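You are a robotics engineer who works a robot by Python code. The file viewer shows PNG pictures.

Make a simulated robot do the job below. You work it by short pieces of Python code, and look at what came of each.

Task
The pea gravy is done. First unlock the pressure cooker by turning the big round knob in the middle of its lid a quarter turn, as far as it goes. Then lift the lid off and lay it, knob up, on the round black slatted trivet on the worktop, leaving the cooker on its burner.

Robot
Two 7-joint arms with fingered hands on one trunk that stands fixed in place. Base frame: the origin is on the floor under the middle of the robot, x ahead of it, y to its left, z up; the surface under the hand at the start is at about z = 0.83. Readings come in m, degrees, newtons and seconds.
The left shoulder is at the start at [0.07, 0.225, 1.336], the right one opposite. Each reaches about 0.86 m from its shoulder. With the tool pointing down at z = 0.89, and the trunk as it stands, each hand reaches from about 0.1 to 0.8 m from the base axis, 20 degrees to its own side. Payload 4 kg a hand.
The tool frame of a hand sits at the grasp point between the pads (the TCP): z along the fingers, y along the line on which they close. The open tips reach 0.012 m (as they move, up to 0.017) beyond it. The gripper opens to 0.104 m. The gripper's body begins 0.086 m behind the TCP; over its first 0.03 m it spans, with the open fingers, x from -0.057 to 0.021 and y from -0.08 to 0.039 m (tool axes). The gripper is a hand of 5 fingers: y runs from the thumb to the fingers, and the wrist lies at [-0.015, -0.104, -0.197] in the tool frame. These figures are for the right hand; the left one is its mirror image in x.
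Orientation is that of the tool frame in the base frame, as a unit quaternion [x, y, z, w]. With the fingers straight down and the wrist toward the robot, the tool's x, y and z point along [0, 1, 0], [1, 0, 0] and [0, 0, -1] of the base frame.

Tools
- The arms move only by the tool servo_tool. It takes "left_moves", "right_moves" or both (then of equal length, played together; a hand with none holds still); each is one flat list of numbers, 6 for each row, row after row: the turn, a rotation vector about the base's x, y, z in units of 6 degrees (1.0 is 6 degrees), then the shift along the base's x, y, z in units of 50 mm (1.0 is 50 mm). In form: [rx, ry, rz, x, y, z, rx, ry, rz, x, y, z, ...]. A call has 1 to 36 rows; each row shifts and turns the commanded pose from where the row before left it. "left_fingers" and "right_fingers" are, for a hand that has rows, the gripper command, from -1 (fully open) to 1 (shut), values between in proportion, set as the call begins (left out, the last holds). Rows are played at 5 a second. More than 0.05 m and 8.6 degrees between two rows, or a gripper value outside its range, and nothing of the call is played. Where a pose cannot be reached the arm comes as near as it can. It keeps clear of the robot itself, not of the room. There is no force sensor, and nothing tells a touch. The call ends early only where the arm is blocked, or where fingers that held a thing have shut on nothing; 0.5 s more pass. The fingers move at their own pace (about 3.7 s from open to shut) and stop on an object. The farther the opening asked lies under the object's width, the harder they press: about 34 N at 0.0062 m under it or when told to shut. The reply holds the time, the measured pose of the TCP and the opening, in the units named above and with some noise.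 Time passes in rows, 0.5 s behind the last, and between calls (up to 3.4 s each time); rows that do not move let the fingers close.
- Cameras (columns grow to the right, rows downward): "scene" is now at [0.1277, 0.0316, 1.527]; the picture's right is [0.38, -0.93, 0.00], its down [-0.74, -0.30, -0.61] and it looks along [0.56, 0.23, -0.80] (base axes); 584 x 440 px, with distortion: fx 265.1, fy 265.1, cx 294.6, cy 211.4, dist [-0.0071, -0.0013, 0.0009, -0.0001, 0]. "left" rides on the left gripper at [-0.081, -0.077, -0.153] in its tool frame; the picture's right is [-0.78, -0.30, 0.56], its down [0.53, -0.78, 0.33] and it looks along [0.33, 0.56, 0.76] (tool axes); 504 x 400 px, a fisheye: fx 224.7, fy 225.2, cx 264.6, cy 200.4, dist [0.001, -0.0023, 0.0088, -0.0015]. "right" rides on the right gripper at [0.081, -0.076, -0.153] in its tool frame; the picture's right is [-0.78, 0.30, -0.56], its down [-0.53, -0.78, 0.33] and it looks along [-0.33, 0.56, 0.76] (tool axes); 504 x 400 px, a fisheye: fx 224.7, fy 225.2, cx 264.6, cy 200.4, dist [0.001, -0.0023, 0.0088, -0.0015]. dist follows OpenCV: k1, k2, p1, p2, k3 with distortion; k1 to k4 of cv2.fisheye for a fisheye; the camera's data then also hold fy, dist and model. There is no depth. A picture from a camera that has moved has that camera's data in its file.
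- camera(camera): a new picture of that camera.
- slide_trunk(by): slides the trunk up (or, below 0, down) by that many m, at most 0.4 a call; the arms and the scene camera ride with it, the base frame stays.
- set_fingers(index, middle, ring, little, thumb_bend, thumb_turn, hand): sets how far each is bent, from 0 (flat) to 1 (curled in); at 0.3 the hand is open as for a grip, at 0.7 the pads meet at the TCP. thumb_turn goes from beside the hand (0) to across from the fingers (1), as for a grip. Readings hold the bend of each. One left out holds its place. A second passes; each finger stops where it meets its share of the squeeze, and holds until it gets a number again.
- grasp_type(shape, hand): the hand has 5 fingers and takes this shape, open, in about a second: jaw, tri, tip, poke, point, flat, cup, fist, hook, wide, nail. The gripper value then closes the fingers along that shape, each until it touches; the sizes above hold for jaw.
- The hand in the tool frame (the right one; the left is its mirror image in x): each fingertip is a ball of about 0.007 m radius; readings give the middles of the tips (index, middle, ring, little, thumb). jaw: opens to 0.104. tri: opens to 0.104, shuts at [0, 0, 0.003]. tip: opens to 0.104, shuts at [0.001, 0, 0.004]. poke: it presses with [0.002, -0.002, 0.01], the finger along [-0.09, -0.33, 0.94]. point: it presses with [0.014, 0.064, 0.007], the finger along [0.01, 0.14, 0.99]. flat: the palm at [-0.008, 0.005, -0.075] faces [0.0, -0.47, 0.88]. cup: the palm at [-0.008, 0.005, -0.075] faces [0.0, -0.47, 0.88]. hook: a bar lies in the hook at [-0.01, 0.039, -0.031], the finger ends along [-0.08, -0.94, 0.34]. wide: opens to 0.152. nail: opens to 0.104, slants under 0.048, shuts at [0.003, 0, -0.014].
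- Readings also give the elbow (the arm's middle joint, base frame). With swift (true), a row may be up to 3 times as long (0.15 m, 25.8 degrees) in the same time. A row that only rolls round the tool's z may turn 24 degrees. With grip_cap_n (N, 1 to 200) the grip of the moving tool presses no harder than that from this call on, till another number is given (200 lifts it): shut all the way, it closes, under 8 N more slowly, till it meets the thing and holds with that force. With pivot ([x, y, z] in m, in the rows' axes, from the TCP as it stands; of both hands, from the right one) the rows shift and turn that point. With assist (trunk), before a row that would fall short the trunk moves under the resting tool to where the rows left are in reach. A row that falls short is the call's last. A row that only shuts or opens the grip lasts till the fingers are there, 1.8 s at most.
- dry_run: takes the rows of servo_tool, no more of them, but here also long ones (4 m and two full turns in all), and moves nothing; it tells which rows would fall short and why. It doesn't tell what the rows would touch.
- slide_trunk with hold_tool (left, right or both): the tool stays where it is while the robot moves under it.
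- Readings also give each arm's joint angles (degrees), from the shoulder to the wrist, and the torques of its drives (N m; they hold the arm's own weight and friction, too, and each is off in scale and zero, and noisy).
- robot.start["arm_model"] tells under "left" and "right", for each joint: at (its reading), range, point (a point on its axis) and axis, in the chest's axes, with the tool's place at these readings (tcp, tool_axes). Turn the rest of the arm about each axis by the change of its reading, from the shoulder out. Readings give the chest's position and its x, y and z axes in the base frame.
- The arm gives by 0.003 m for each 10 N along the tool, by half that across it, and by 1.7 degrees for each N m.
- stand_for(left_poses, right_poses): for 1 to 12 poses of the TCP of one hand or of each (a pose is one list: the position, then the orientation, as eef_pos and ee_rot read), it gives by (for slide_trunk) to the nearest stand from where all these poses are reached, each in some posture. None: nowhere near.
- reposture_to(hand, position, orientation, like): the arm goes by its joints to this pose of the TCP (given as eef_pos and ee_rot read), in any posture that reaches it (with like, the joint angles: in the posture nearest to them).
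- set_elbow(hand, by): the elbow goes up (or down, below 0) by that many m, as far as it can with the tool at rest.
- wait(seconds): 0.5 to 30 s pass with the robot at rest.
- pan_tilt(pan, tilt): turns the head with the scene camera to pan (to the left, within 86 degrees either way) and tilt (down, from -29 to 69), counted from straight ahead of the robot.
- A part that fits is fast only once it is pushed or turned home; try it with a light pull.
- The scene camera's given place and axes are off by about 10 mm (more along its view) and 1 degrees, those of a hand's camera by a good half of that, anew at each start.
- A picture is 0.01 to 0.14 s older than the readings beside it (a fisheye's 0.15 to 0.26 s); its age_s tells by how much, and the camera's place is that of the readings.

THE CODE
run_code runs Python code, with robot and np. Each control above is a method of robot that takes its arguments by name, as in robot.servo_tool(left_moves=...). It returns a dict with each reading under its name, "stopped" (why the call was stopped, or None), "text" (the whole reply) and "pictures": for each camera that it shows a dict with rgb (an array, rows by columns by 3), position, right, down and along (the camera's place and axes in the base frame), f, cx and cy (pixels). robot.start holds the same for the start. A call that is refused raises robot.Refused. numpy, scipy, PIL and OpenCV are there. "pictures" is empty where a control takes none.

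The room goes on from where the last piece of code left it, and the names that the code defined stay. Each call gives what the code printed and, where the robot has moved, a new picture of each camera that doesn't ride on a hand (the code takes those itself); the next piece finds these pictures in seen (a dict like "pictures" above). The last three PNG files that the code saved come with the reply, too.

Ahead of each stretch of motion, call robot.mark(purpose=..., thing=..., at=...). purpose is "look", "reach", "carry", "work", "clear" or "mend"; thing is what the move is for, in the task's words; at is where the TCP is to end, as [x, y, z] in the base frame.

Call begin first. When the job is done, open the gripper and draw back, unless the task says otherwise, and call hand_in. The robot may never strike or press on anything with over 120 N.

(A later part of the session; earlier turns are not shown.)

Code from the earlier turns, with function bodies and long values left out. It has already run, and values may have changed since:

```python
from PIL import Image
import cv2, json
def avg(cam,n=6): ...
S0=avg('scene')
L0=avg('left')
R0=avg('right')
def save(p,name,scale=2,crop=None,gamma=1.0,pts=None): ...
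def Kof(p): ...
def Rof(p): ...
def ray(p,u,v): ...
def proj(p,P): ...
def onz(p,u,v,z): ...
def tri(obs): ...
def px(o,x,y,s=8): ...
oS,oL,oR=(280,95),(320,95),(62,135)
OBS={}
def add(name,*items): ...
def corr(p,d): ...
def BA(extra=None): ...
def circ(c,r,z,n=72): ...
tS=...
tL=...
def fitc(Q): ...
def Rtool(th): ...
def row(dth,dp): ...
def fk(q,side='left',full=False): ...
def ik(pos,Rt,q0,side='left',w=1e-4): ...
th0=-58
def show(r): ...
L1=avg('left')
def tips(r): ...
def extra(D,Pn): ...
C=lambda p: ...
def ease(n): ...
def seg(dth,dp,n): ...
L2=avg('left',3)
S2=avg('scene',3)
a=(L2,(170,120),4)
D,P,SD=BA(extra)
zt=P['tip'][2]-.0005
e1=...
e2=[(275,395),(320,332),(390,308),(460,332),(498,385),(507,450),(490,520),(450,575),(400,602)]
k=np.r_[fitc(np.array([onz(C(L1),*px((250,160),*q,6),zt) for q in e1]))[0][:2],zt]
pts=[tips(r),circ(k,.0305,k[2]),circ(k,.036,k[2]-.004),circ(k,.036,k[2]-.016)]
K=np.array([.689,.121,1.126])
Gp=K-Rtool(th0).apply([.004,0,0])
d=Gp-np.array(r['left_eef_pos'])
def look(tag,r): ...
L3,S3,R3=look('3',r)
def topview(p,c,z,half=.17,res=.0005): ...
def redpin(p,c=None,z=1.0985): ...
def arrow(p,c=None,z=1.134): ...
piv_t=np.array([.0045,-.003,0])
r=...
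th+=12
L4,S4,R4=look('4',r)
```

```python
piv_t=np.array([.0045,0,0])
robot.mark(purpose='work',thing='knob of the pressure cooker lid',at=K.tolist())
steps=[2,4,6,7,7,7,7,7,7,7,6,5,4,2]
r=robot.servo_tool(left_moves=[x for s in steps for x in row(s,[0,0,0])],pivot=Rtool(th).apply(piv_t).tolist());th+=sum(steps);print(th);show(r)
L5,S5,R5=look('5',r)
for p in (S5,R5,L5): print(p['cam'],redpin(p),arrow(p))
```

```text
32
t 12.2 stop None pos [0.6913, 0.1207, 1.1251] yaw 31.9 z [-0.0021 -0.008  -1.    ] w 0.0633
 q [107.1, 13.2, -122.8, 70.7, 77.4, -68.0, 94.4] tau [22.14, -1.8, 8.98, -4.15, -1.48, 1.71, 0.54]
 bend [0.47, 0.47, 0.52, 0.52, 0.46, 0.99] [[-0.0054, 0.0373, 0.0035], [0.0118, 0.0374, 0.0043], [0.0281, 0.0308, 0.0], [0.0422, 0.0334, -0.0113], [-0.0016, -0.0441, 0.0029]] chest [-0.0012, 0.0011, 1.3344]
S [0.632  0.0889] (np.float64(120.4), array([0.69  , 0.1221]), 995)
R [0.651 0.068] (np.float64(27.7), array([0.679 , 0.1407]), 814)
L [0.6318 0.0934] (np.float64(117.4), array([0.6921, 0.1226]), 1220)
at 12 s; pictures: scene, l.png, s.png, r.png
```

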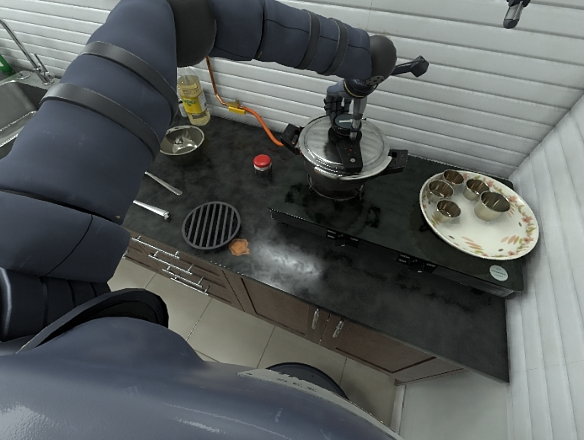

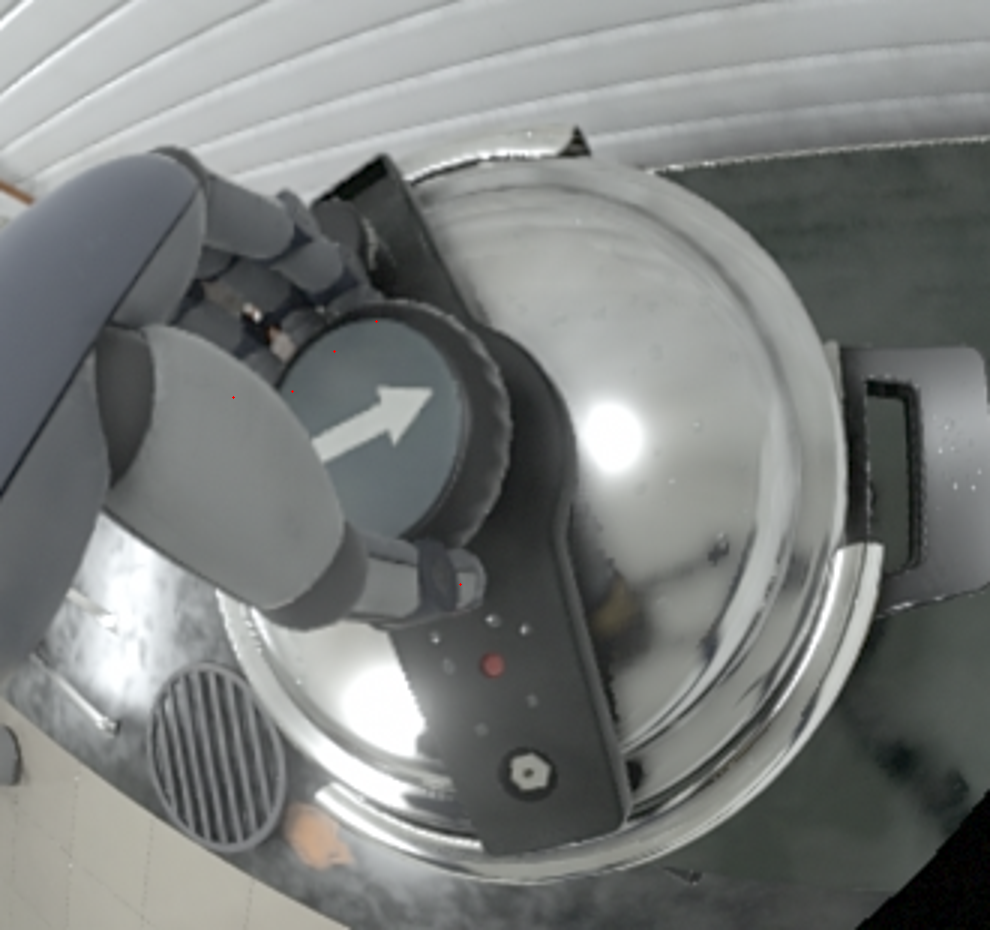

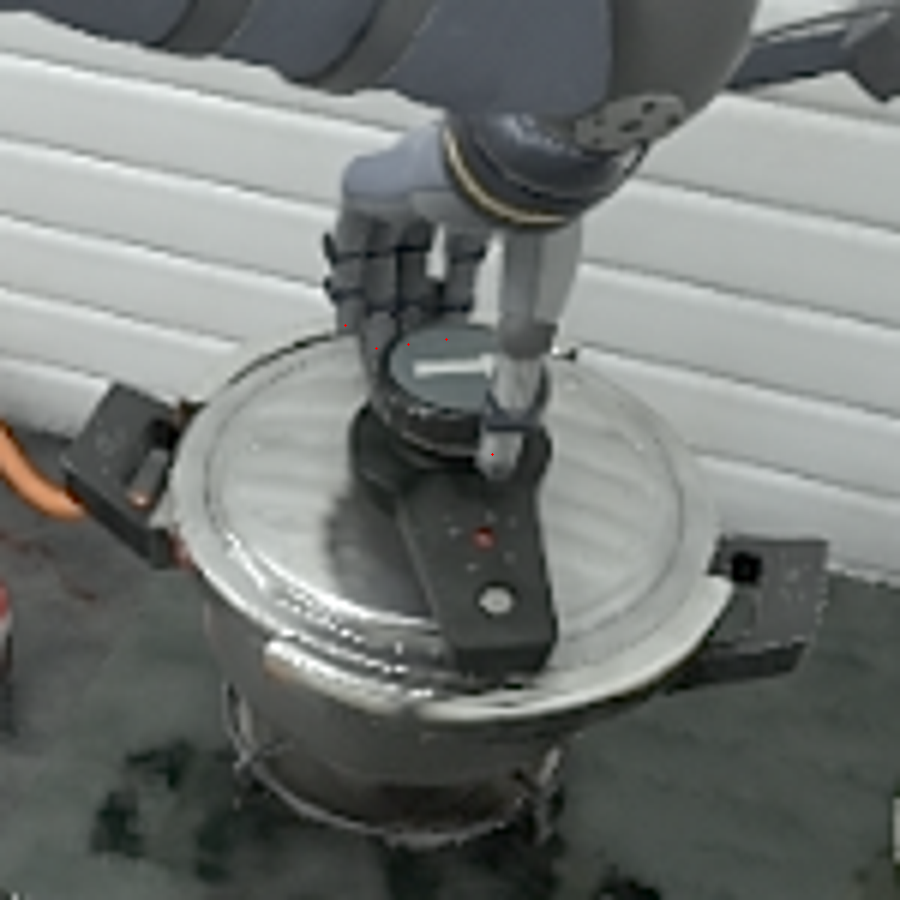

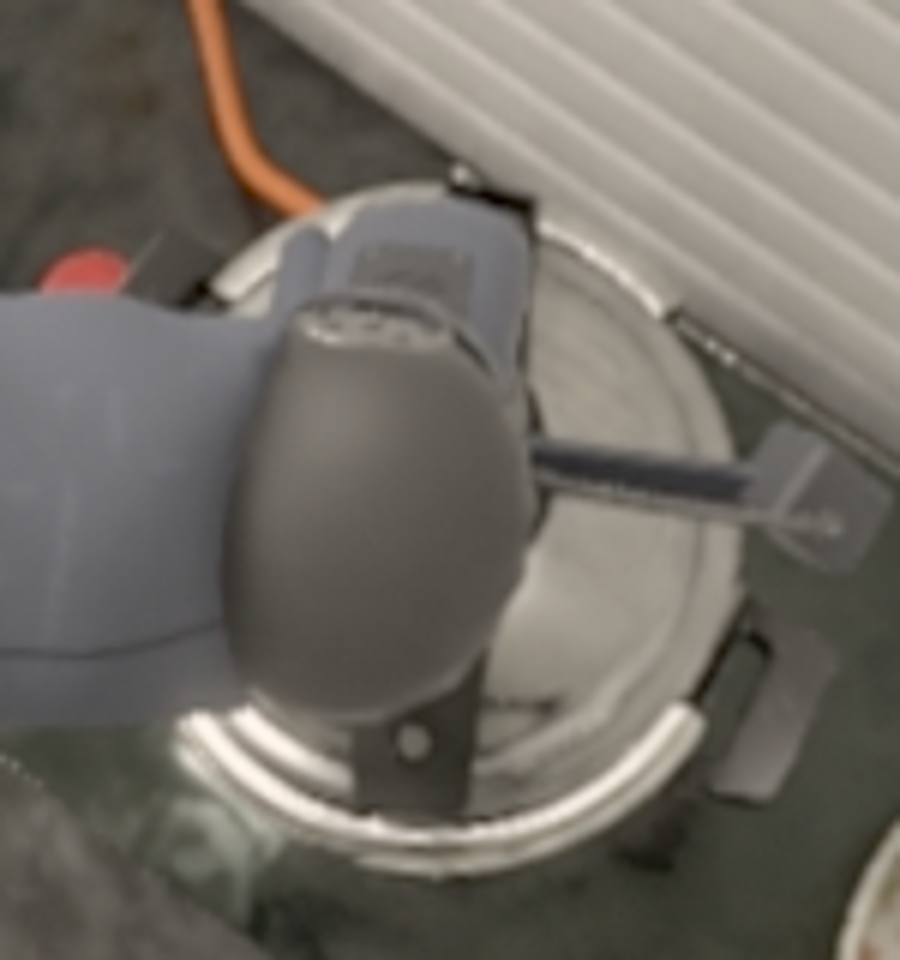

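```python
def bridge(p):
    im,X,Y=topview(p,P['valve'],1.0936,.02);g=im.mean(2);b=(g>(g.max()+np.median(g))/2*.7).astype(np.uint8)
    n,lab,st,ce=cv2.connectedComponentsWithStats(b);i=1+np.argmin([np.hypot(*(c-40))+(100 if s[4]<50 else 0) for c,s in zip(ce[1:],st[1:])])
    v=np.array([X[lab==i].mean(),Y[lab==i].mean()]);d=redpin(p)-v
    return round(np.degrees(np.arctan2(d[1],d[0])),1),v
for p in (L2,L3,L4,L5): print(bridge(p),arrow(p)[0])
robot.mark(purpose='work',thing='knob of the pressure cooker lid',at=K.tolist())
r=robot.servo_tool(left_moves=row(2,[0,0,0])+row(1.5,[0,0,0]),pivot=Rtool(th).apply(piv_t).tolist());th+=3.5;print(th);show(r);r_turn=r
L6,S6,R6=look('6',r)
for p in (S6,L6): print(p['cam'],redpin(p),arrow(p),bridge(p))
Image.fromarray(np.clip(np.hstack([topview(L5,K,1.0985,.16)[0],topview(L6,K,1.0985,.16)[0]])*1.3,0,255).astype(np.uint8)).save('top.png')
```

```text
(np.float64(25.4), array([0.6017, 0.0773])) 27.5
(np.float64(25.8), array([0.5998, 0.0766])) 27.6
(np.float64(26.9), array([0.6029, 0.0758])) 37.0
(np.float64(26.0), array([0.6022, 0.0789])) 117.4
35.5
t 12.9 stop None pos [0.6905, 0.1182, 1.1253] yaw 35.5 z [-0.0081 -0.0071 -0.9999] w 0.0633
 q [105.4, 12.6, -120.2, 68.8, 76.4, -71.8, 95.9] tau [22.09, -1.41, 7.83, -3.99, -1.52, 0.98, 0.66]
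 bend [0.47, 0.47, 0.51, 0.52, 0.46, 1.0] [[-0.0056, 0.0375, 0.0039], [0.0118, 0.0374, 0.0043], [0.0283, 0.0314, -0.0003], [0.0422, 0.0334, -0.0113], [0.0017, -0.0439, 0.0029]] chest [-0.0009, 0.001, 1.3346]
S [0.632  0.0878] (np.float64(119.5), array([0.6901, 0.1206]), 1112) (np.float64(27.3), array([0.6029, 0.0727]))
L [0.6304 0.0899] (np.float64(118.5), array([0.6906, 0.1202]), 1198) (np.float64(26.7), array([0.601 , 0.0751]))
at 13 s; pictures: scene, s.png, r.png, top.png
```

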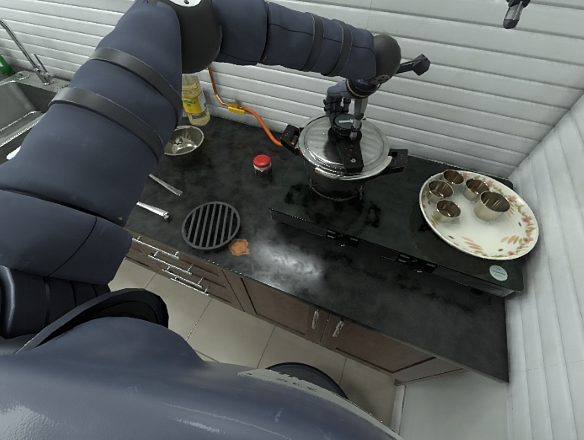

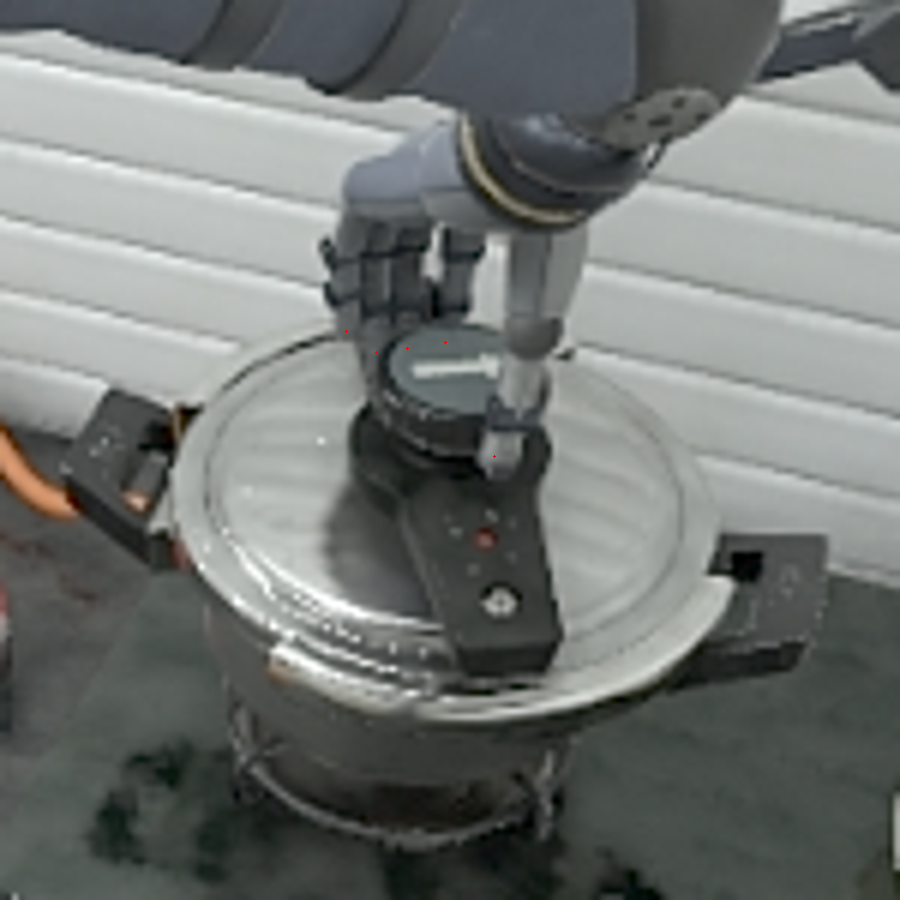

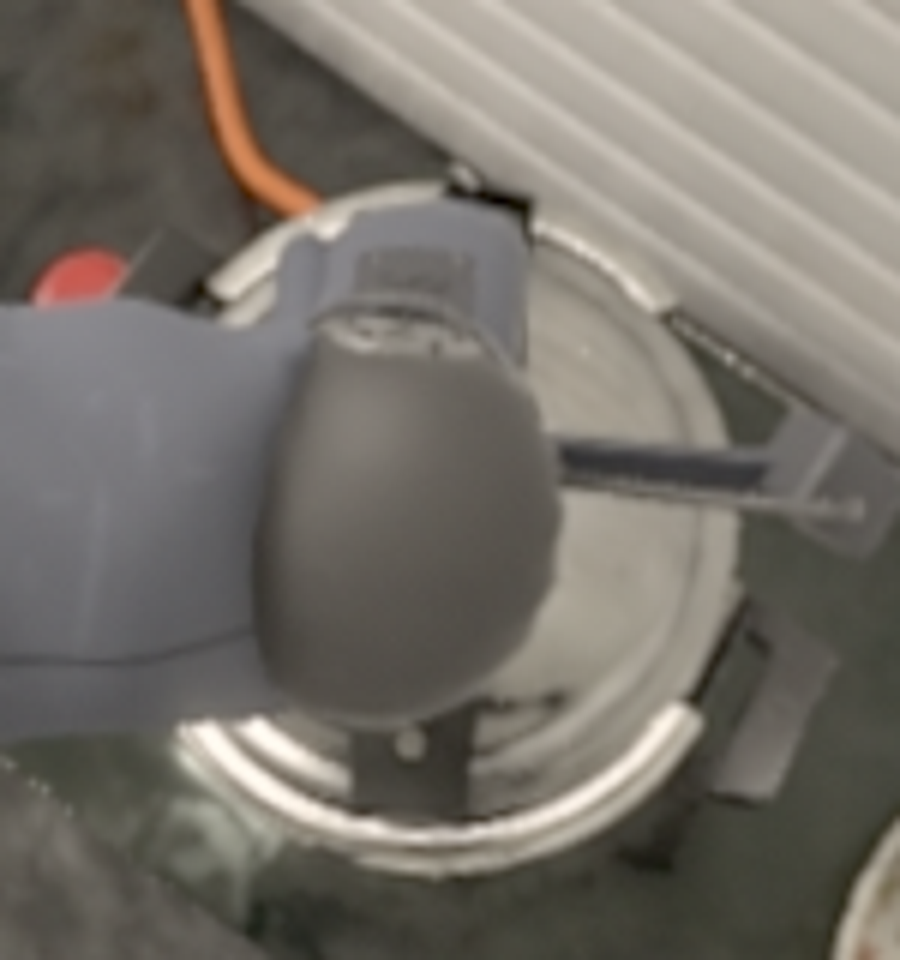

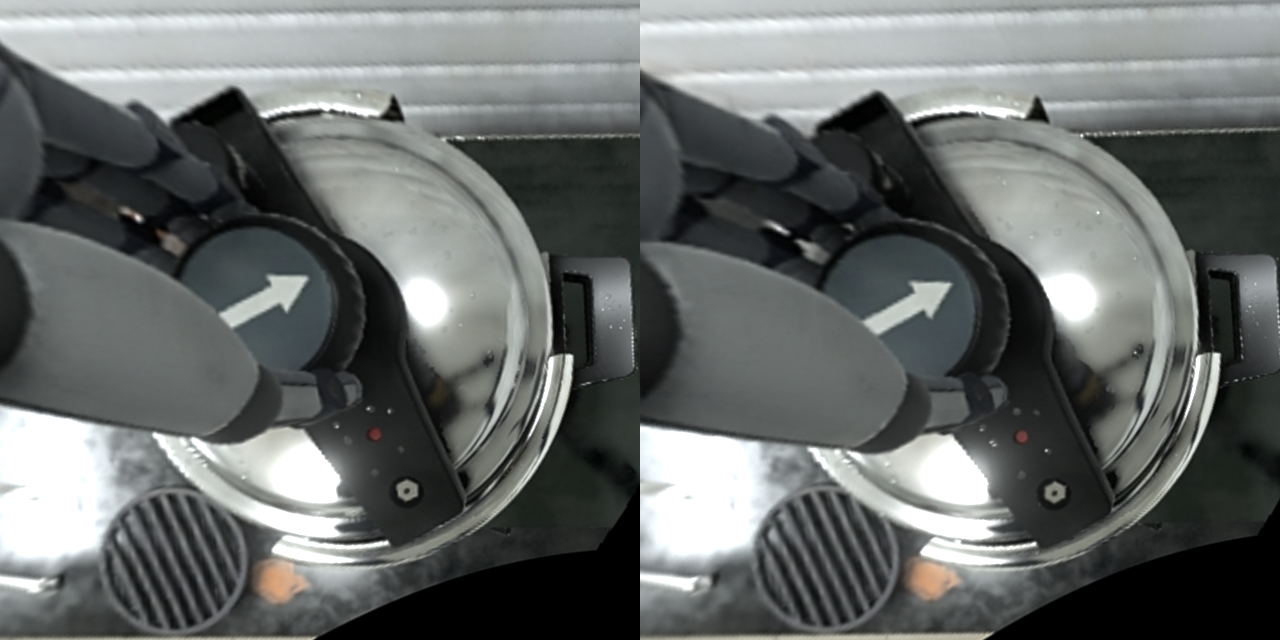

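```python
robot.mark(purpose='carry',thing='pressure cooker lid',at=[.435,.438,.90])
r=robot.servo_tool(left_moves=[x for s in (.002,.003,.005,.006,.004) for x in row(0,[0,0,s])]);show(r);r_lift=r
L7,S7,R7=look('7',r)
print(arrow(L7,z=1.154),redpin(L7,z=1.1185),redpin(S7,z=1.1185))
```

```text
t 14.4 stop None pos [0.6921, 0.1164, 1.1417] yaw 35.5 z [-0.0037 -0.0071 -1.    ] w 0.0624
 q [106.7, 12.7, -119.1, 68.9, 76.9, -73.1, 95.1] tau [26.04, 1.08, 8.52, -6.26, -2.42, 0.21, 0.25]
 bend [0.47, 0.48, 0.52, 0.52, 0.47, 0.97] [[-0.0056, 0.0375, 0.0039], [0.0122, 0.0364, 0.0039], [0.028, 0.0313, 0.0007], [0.0422, 0.0334, -0.0113], [-0.0055, -0.0452, 0.0031]] chest [0.0024, 0.0, 1.3341]
(np.float64(122.3), array([0.6924, 0.1108]), 1118) [0.6388 0.0781] [0.6282 0.077 ]
at 14 s; pictures: scene, l.png, s.png, r.png
```

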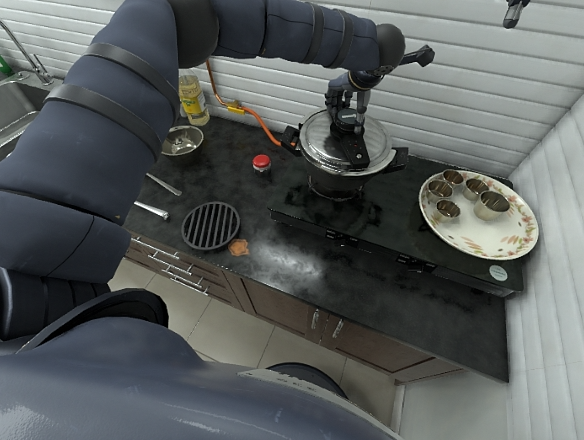

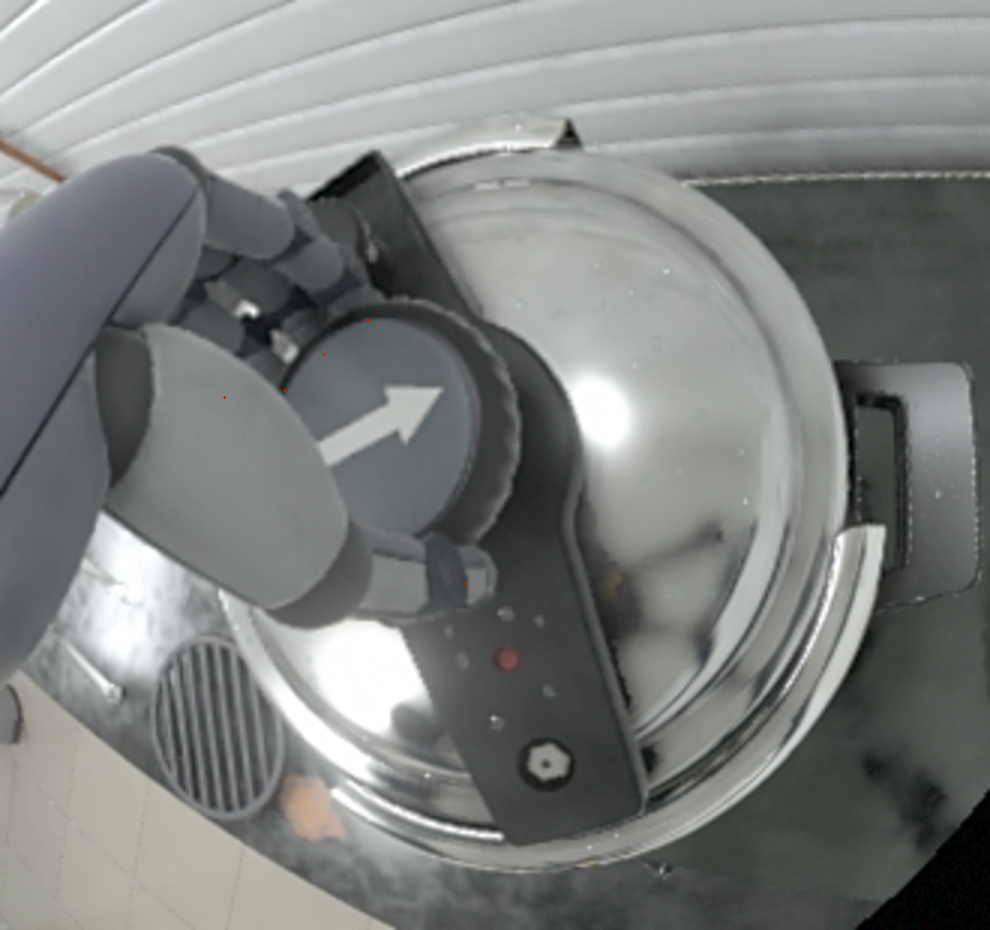

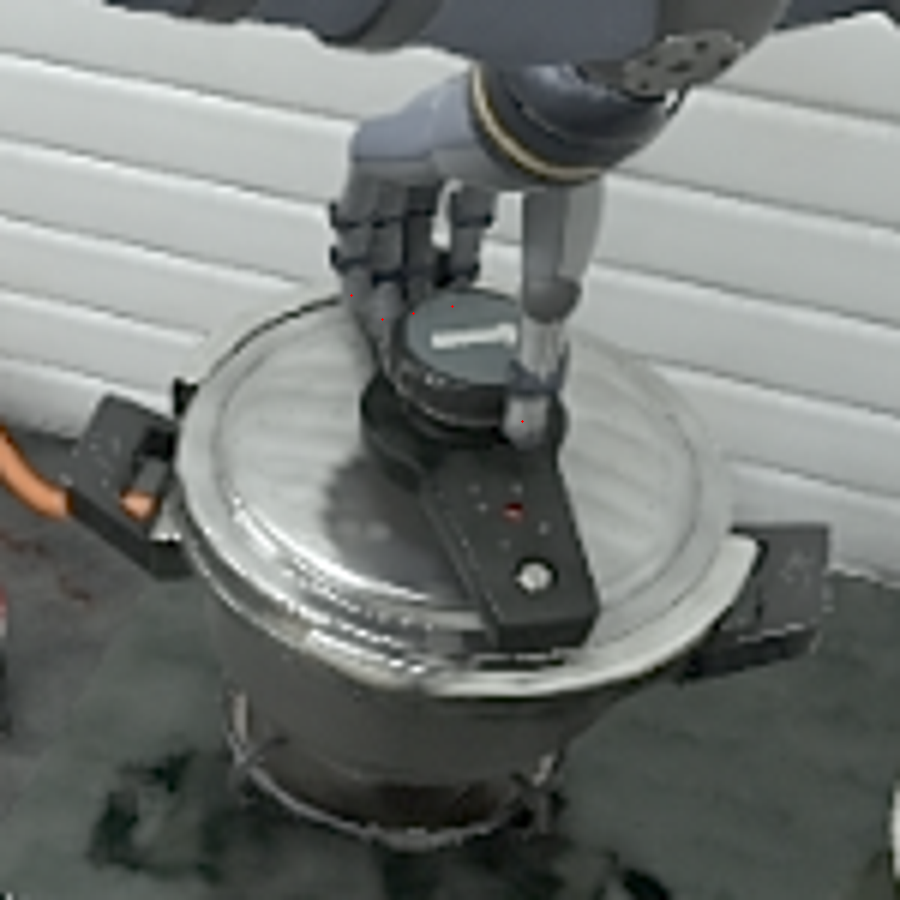

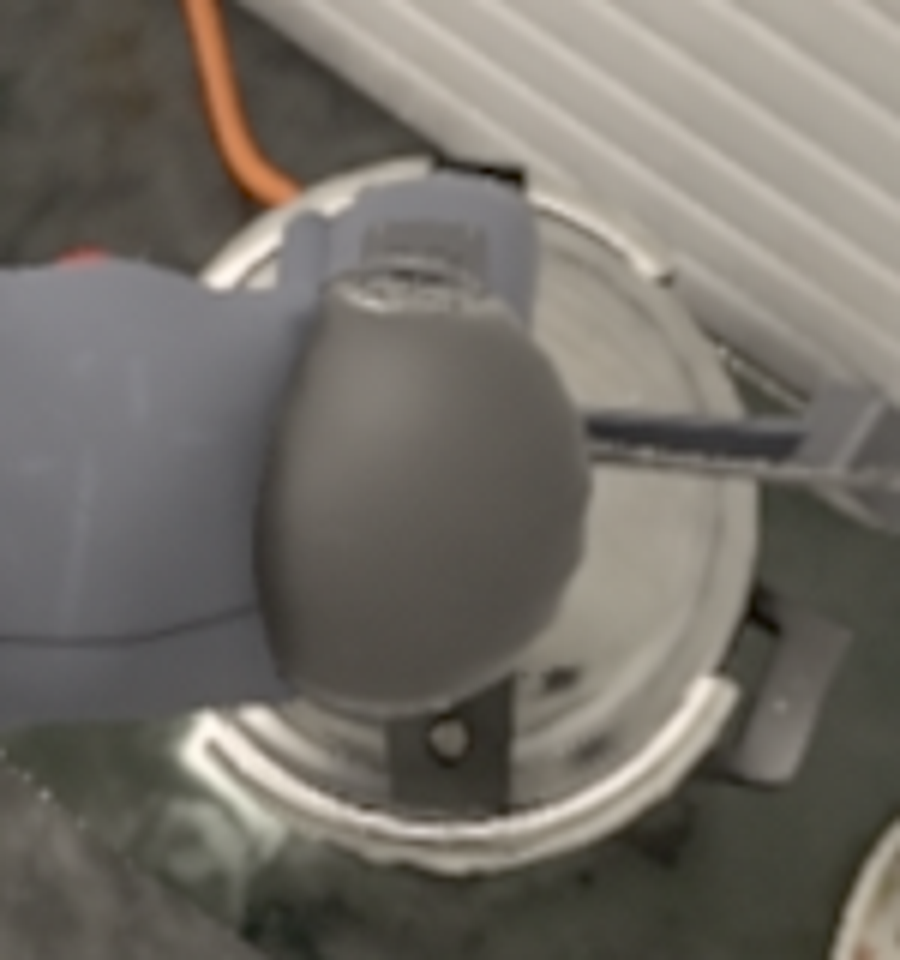

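```python
robot.mark(purpose='carry',thing='pressure cooker lid',at=[.435,.438,.90])
r=robot.servo_tool(left_moves=[x for s in (.004,.008,.011,.011,.007,.004) for x in row(0,[0,0,s])]);show(r);r_up=r
L8,S8,R8=look('8',r)
```

```text
t 16.7 stop None pos [0.6931, 0.1177, 1.1914] yaw 35.3 z [-0.0018 -0.0036 -1.    ] w 0.0626
 q [110.7, 13.2, -116.6, 68.5, 79.3, -76.8, 91.5] tau [24.82, 1.74, 8.12, -5.13, -1.91, 0.24, 0.28]
 bend [0.47, 0.47, 0.52, 0.52, 0.47, 0.99] [[-0.0056, 0.0375, 0.0039], [0.0109, 0.0364, 0.0038], [0.0275, 0.033, 0.0001], [0.0422, 0.0334, -0.0113], [0.0002, -0.0437, 0.0027]] chest [0.0026, -0.0002, 1.3346]
at 17 s; pictures: scene, l.png, s.png, r.png
```

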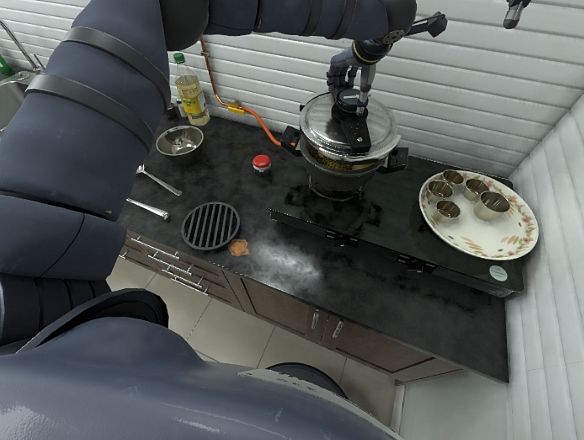

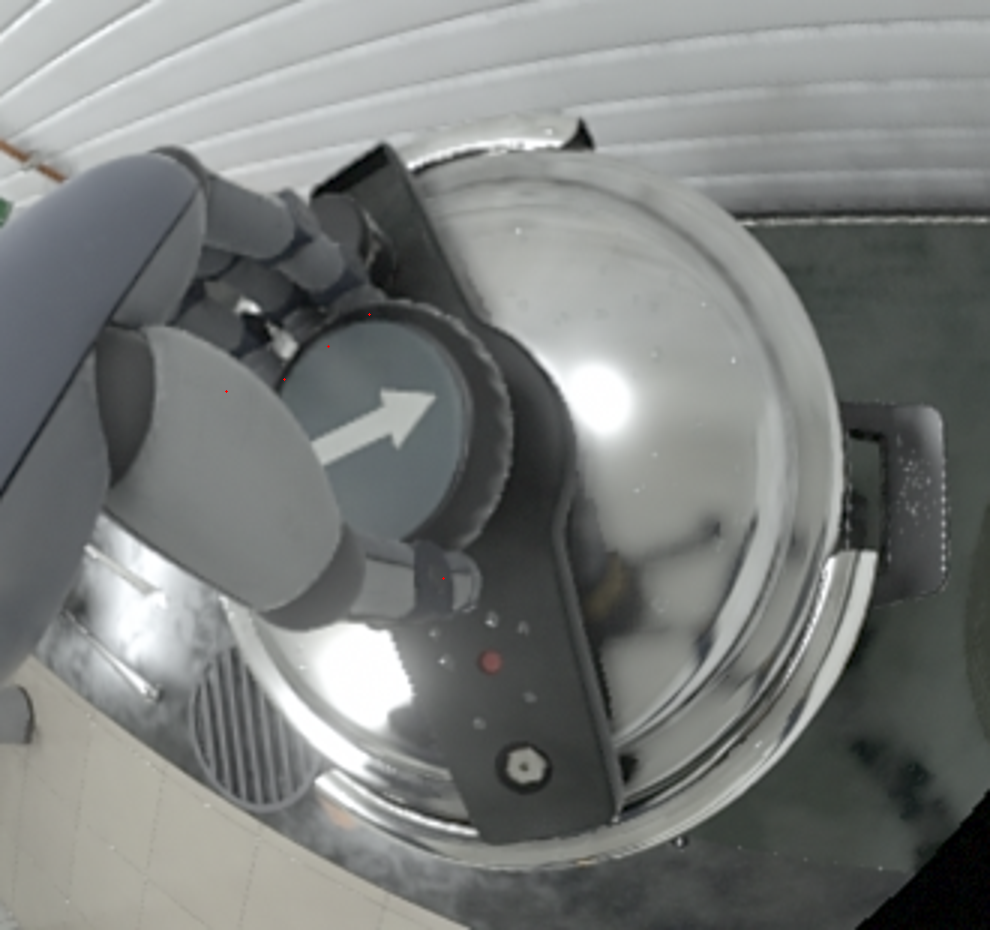

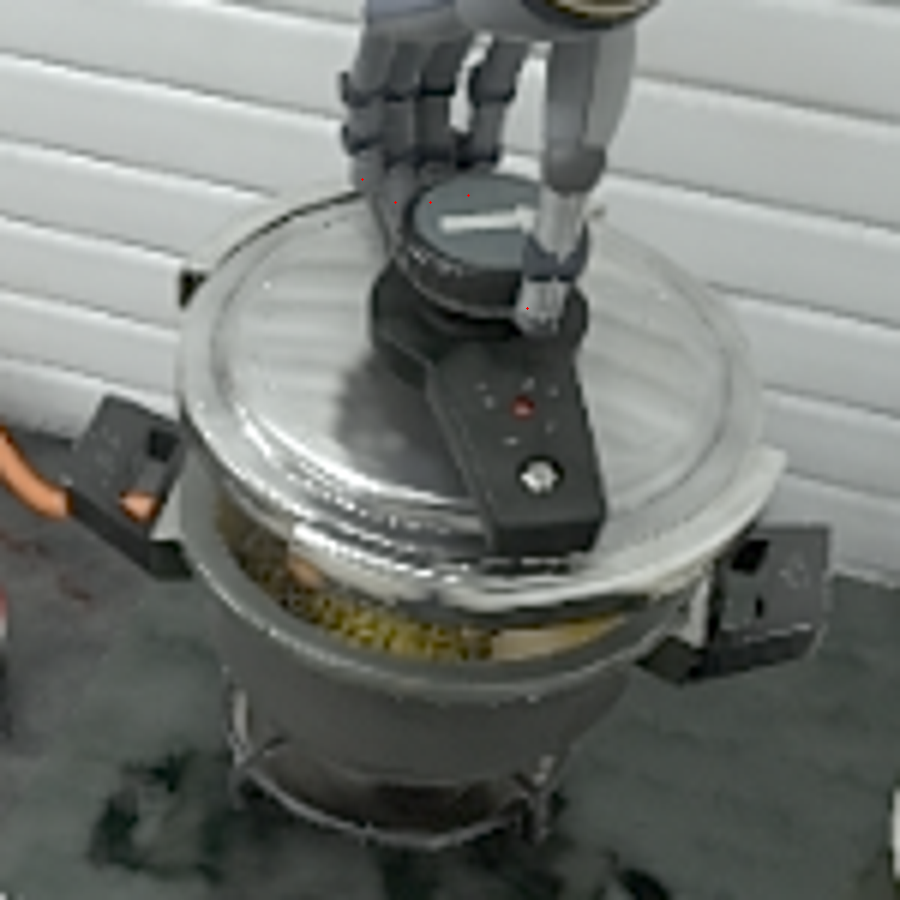

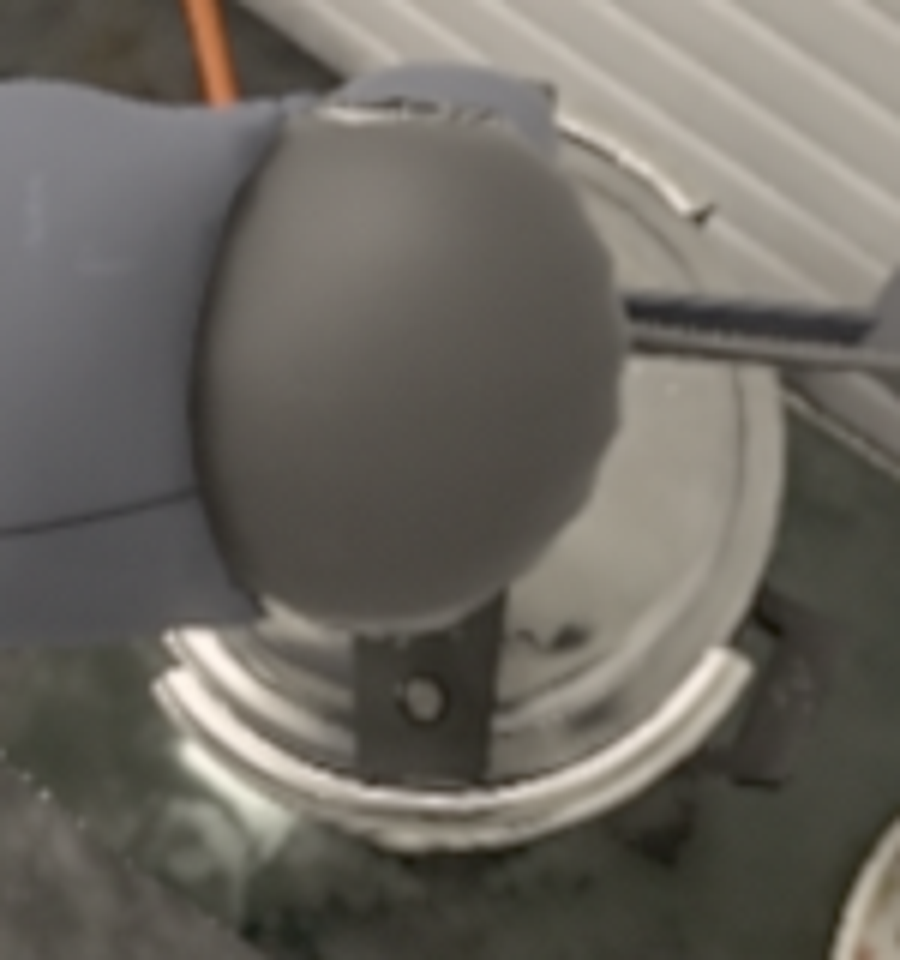

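```python
print('handle',tri([(C(S0),*px(oS,1018,441)),(C(L0),*px(oL,712,88)),(C(R0),*px(oR,1013,660))]))
for z in (.836,.842,.848):
    print(z,fitc(np.array([onz(C(S0),*px((170,140),*q),z) for q in tS]))[0],fitc(np.array([onz(C(L0),*px((295,195),*q),z) for q in tL]))[0])
print('ladle end',tri([(C(S0),*px((0,80),838,678,5)),(C(L0),*px((160,170),1015,985,7)),(C(L5),*px((140,90),115,725,3))]))
T=np.array([.434,.438])
save(C(L5),'l.png',8,(150,290,270,390),0.6,[circ(T,.09,.842)])
k=np.array([.691,.119])
save(C(S8),'s.png',8,(280,75,420,205),0.6,[circ(k,.12,1.068,120),circ(k,.12,1.074+.064,120),circ(k-.012*np.array([.87,.5]),.125,1.058+.064,120)])
```

```text
handle (array([ 0.729 , -0.0461,  1.0663]), [array([ 0. , -0.3]), array([-1., -0.]), array([0.3, 1.5])])
0.836 [0.4371 0.4425 0.091 ] [0.435  0.4424 0.0908]
0.842 [0.4343 0.4389 0.0902] [0.4343 0.4409 0.0901]
0.848 [0.4315 0.4352 0.0894] [0.4336 0.4393 0.0894]
ladle end (array([0.4062, 0.5865, 0.8437]), [array([-0.5,  0.3]), array([-0.2, -0.7]), array([-0. ,  0.3])])
at 17 s; pictures: l.png, s.png
```

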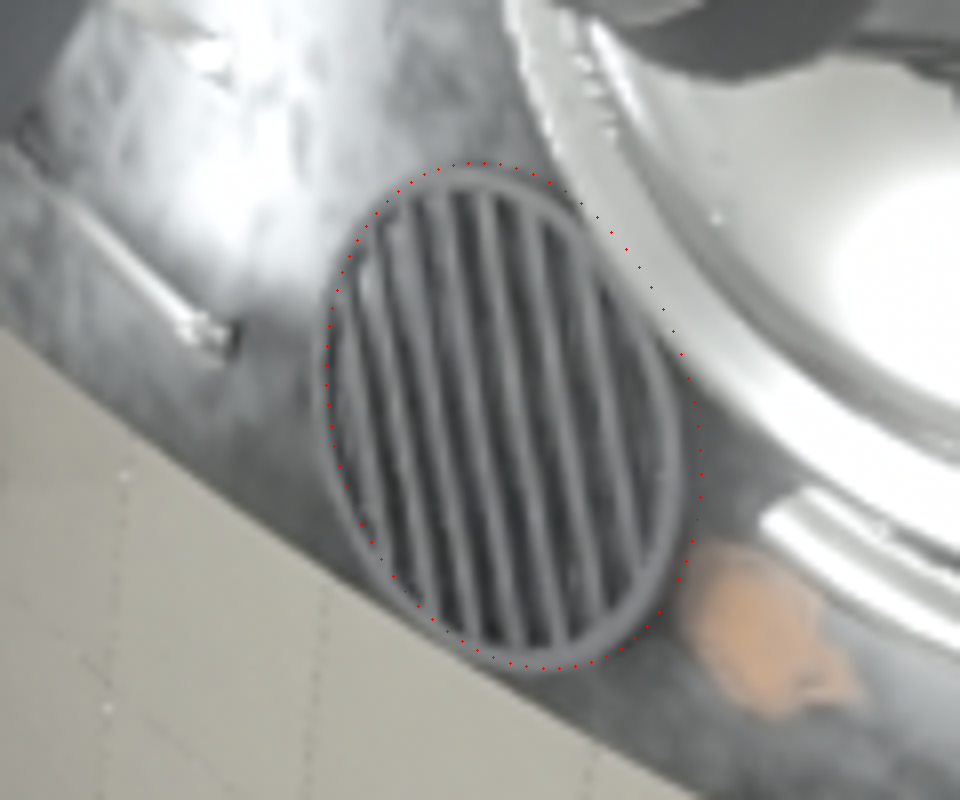

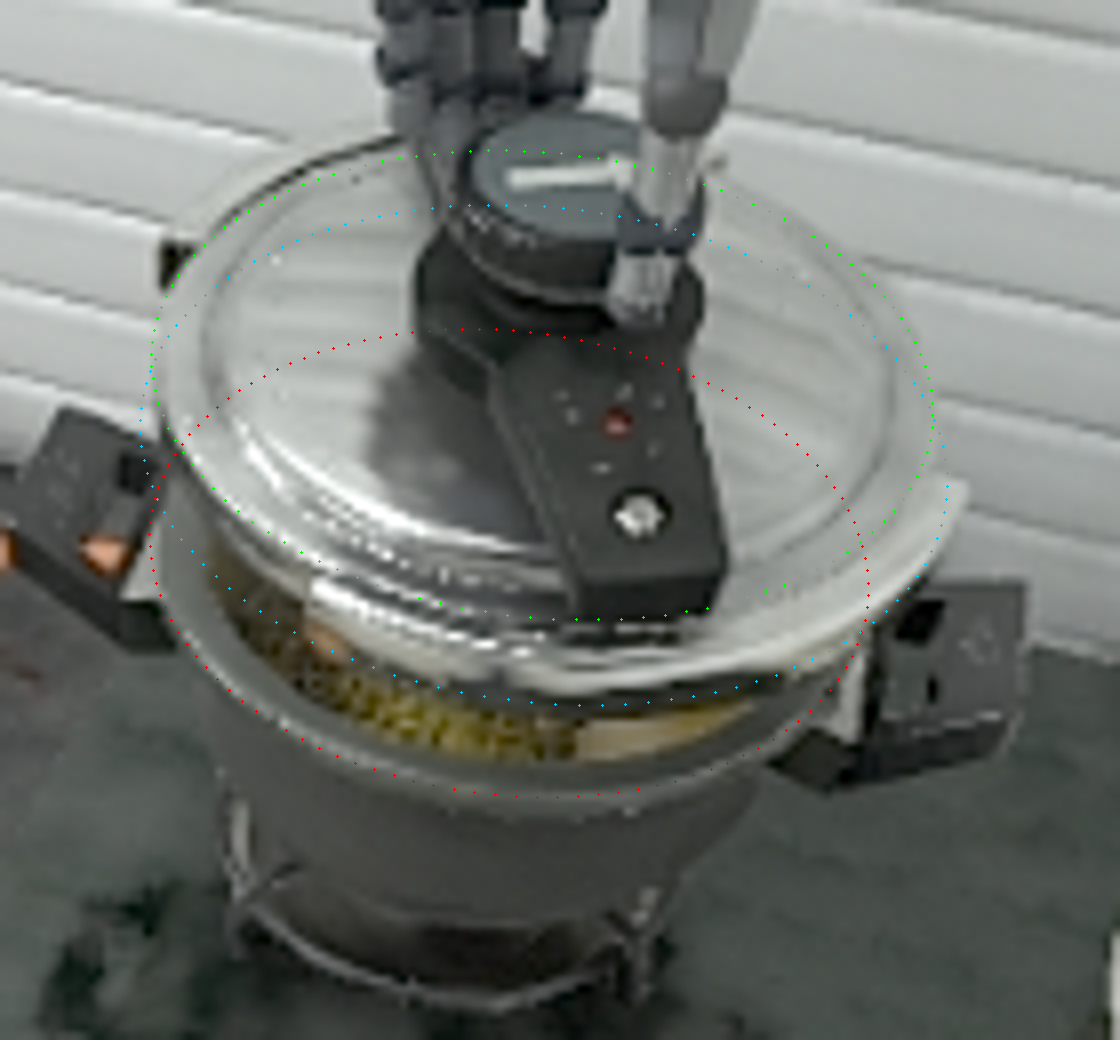

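```python
a0=np.array(r['left_eef_pos']);a1=np.array([.437,.438,.945])
n=24;u=np.linspace(0,1,n+1);sm=lambda s:(lambda t:t*t*(3-2*t))(np.clip(s,0,1))
h=sm(u/.72);v=sm((u-.40)/.60)
path=np.c_[a0[0]+(a1[0]-a0[0])*h,a0[1]+(a1[1]-a0[1])*h,a0[2]+(a1[2]-a0[2])*v]
hand=np.array([[.64,.24],[.64,.285],[.72,.29]])
for p in path[8:18]: print(p,'bottom %.3f'%(p[2]-.078),'gap to handle %.3f'%(np.linalg.norm(hand-p[:2],axis=1).min()-.14))
rows=[x for d in np.diff(path,axis=0) for x in row(0,d)]
print(np.linalg.norm(np.diff(path,axis=0),axis=1).max())
dr=robot.dry_run(left_moves=rows)['text'];print(dr)
ok=all((p[2]-.078>1.095) or (np.linalg.norm(hand-p[:2],axis=1).min()-.14>.04) for p in path)
if ok and dr.startswith('every row'):
    robot.mark(purpose='carry',thing='pressure cooker lid',at=[.437,.438,.905])
    r=robot.servo_tool(left_moves=rows);show(r);r_over=r
    L9=avg('left',3);L9['cam']='L';S9=avg('scene',3);S9['cam']='S';R9=avg('right',3);R9['cam']='R'
    save(C(L9),'l.png',2,None,0.6);save(C(S9),'s.png',6,(120,120,300,280),0.6,[circ(T,.09,.842)]);save(C(R9),'r.png',5,(0,120,200,300),0.6,[circ(T,.09,.842)])
```

```text
[0.5793 0.2601 1.1914] bottom 1.113 gap to handle -0.076
[0.5571 0.2879 1.1914] bottom 1.113 gap to handle -0.057
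[0.5351 0.3154 1.1908] bottom 1.113 gap to handle -0.031
[0.5139 0.3418 1.1849] bottom 1.107 gap to handle -0.002
[0.4941 0.3666 1.1731] bottom 1.095 gap to handle 0.027
[0.4764 0.3888 1.1567] bottom 1.079 gap to handle 0.054
[0.4612 0.4078 1.1364] bottom 1.058 gap to handle 0.077
[0.4492 0.4227 1.1134] bottom 1.035 gap to handle 0.095
[0.441  0.433  1.0886] bottom 1.011 gap to handle 0.108
[0.4372 0.4378 1.0631] bottom 0.985 gap to handle 0.114
0.03554958498912533
every row is in reach
left fingertips at the last pose, as now bent (base frame): [[0.469, 0.454, 0.941], [0.459, 0.468, 0.941], [0.446, 0.478, 0.945], [0.438, 0.492, 0.957], [0.4, 0.412, 0.942]]
t 22.5 stop None pos [0.4366, 0.435, 0.9443] yaw 35.3 z [-0.0018 -0.0036 -1.    ] w 0.0624
 q [84.4, 80.5, -122.4, 116.8, 25.5, -57.4, 102.8] tau [11.47, 1.64, 9.54, 1.21, -1.49, -0.2, 0.28]
 bend [0.47, 0.47, 0.51, 0.52, 0.47, 0.99] [[-0.0056, 0.0375, 0.0039], [0.0109, 0.0364, 0.0038], [0.027, 0.0315, 0.0008], [0.0422, 0.0334, -0.0113], [-0.0006, -0.0451, 0.0032]] chest [0.0008, 0.0012, 1.3361]
at 23 s; pictures: scene, l.png, s.png, r.png
```

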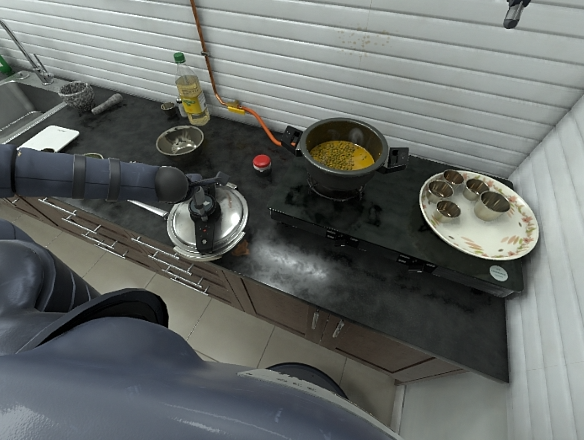

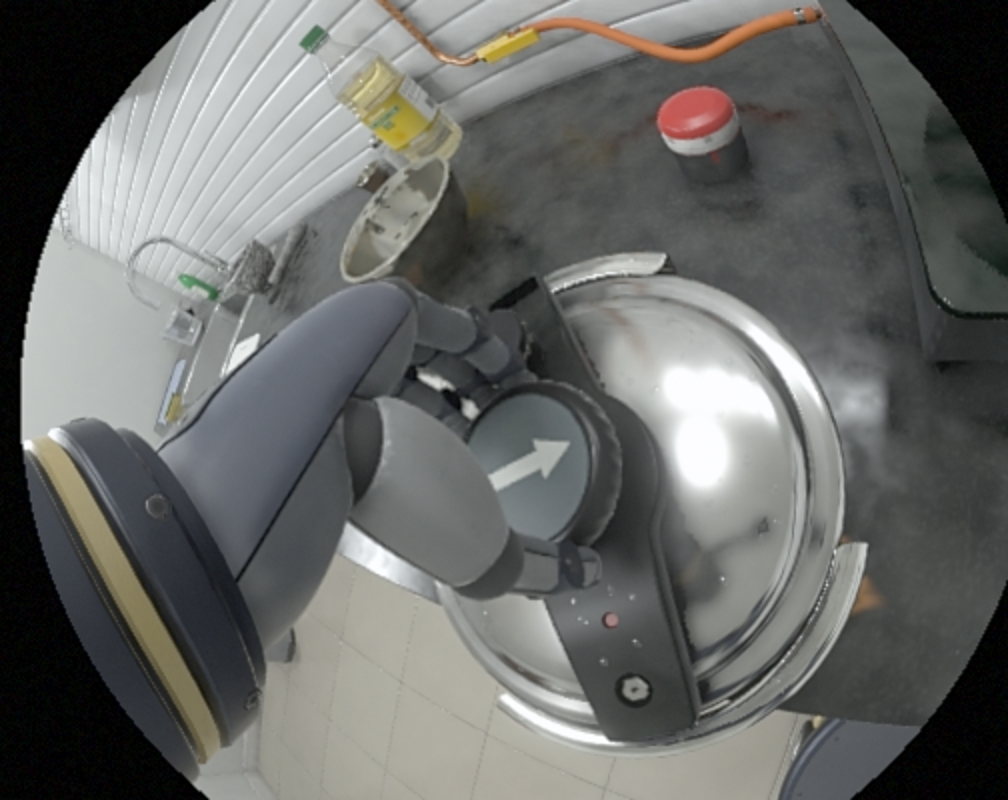

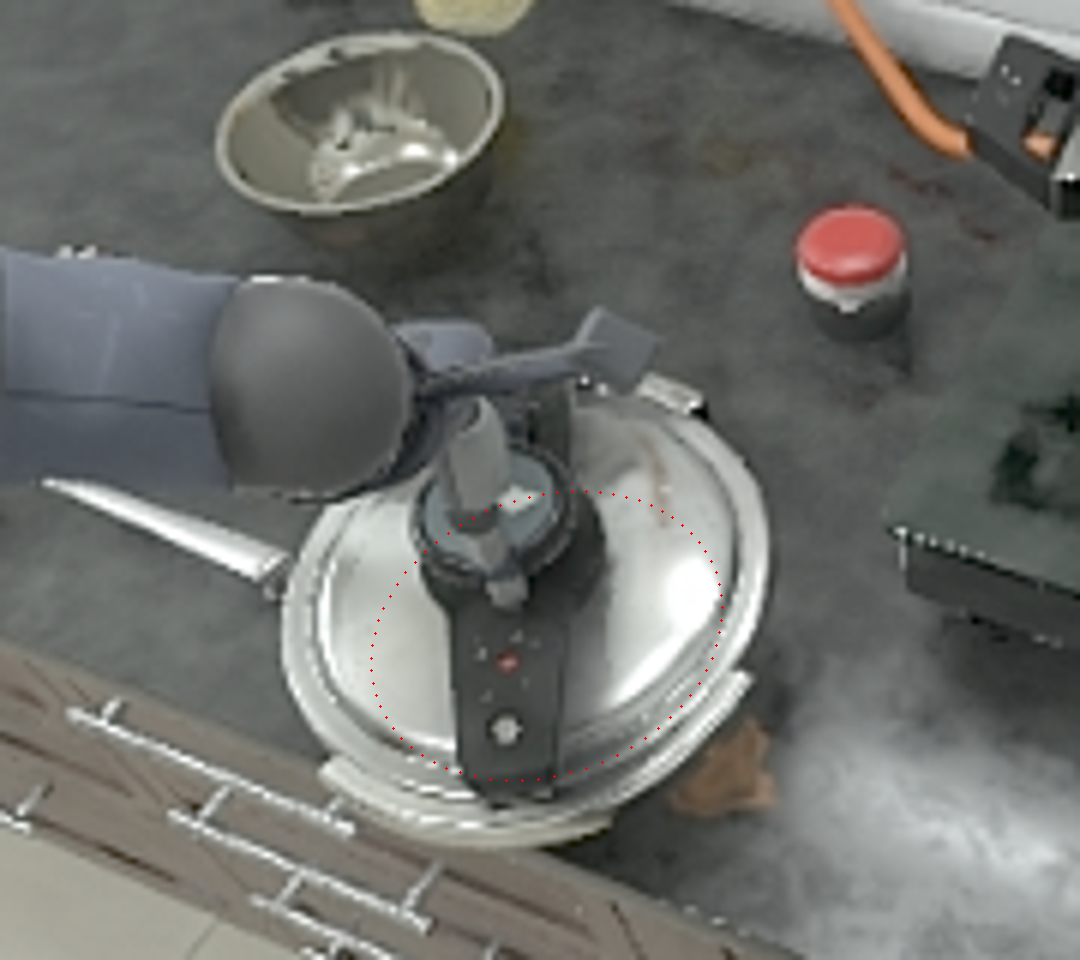

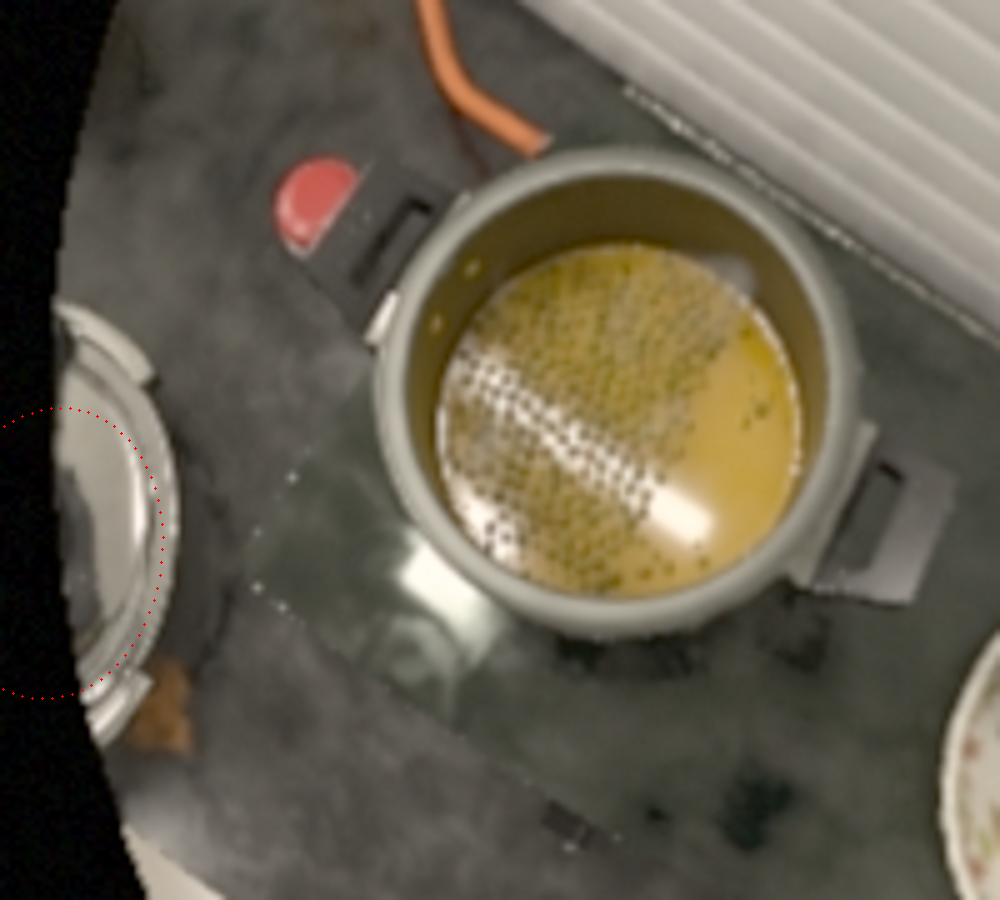

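```python
save(L9,'l.png',5,(225,180,450,380),0.6)
save(L6,'l6.png',5,(225,180,450,380),0.6)
print(arrow(L9,[.434,.437],.952),arrow(L6))
print(tri([(C(S9),*px((120,120),508,661,6)),(C(L9),*px((0,0),611,620,2))]),tri([(C(S9),*px((120,120),506,730,6)),(C(L9),*px((0,0),633,689,2))]))
print(tri([(C(p),u_,v_) for p,u_,v_ in OBS['stain2']]+[(C(L9),*px((0,0),881,604,2))]))
print(tri([(C(p),u_,v_) for p,u_,v_ in OBS['jar']]+[(C(L9),*px((0,0),696,109,2))]))
```

```text
(np.float64(120.7), array([0.4367, 0.4373]), 1184) (np.float64(118.5), array([0.6906, 0.1202]), 1198)
(array([0.3795, 0.4061, 0.9078]), [array([-0.5, -0.1]), array([ 1.5, -0.2])]) (array([0.35  , 0.3899, 0.9021]), [array([-0.7, -0.1]), array([ 2.1, -0.3])])
(array([0.3943, 0.2831, 0.8279]), [array([ 0.4, -0.1]), array([-0.1, -0.5]), array([ 0. , -0.3]), array([-1.4,  2.8])])
(array([0.7152, 0.3991, 0.889 ]), [array([-0.1, -0.8]), array([ 0.1, -0.4]), array([ 1.1, -0.6]), array([-0.7,  1.2])])
at 23 s; pictures: l.png, l6.png
```

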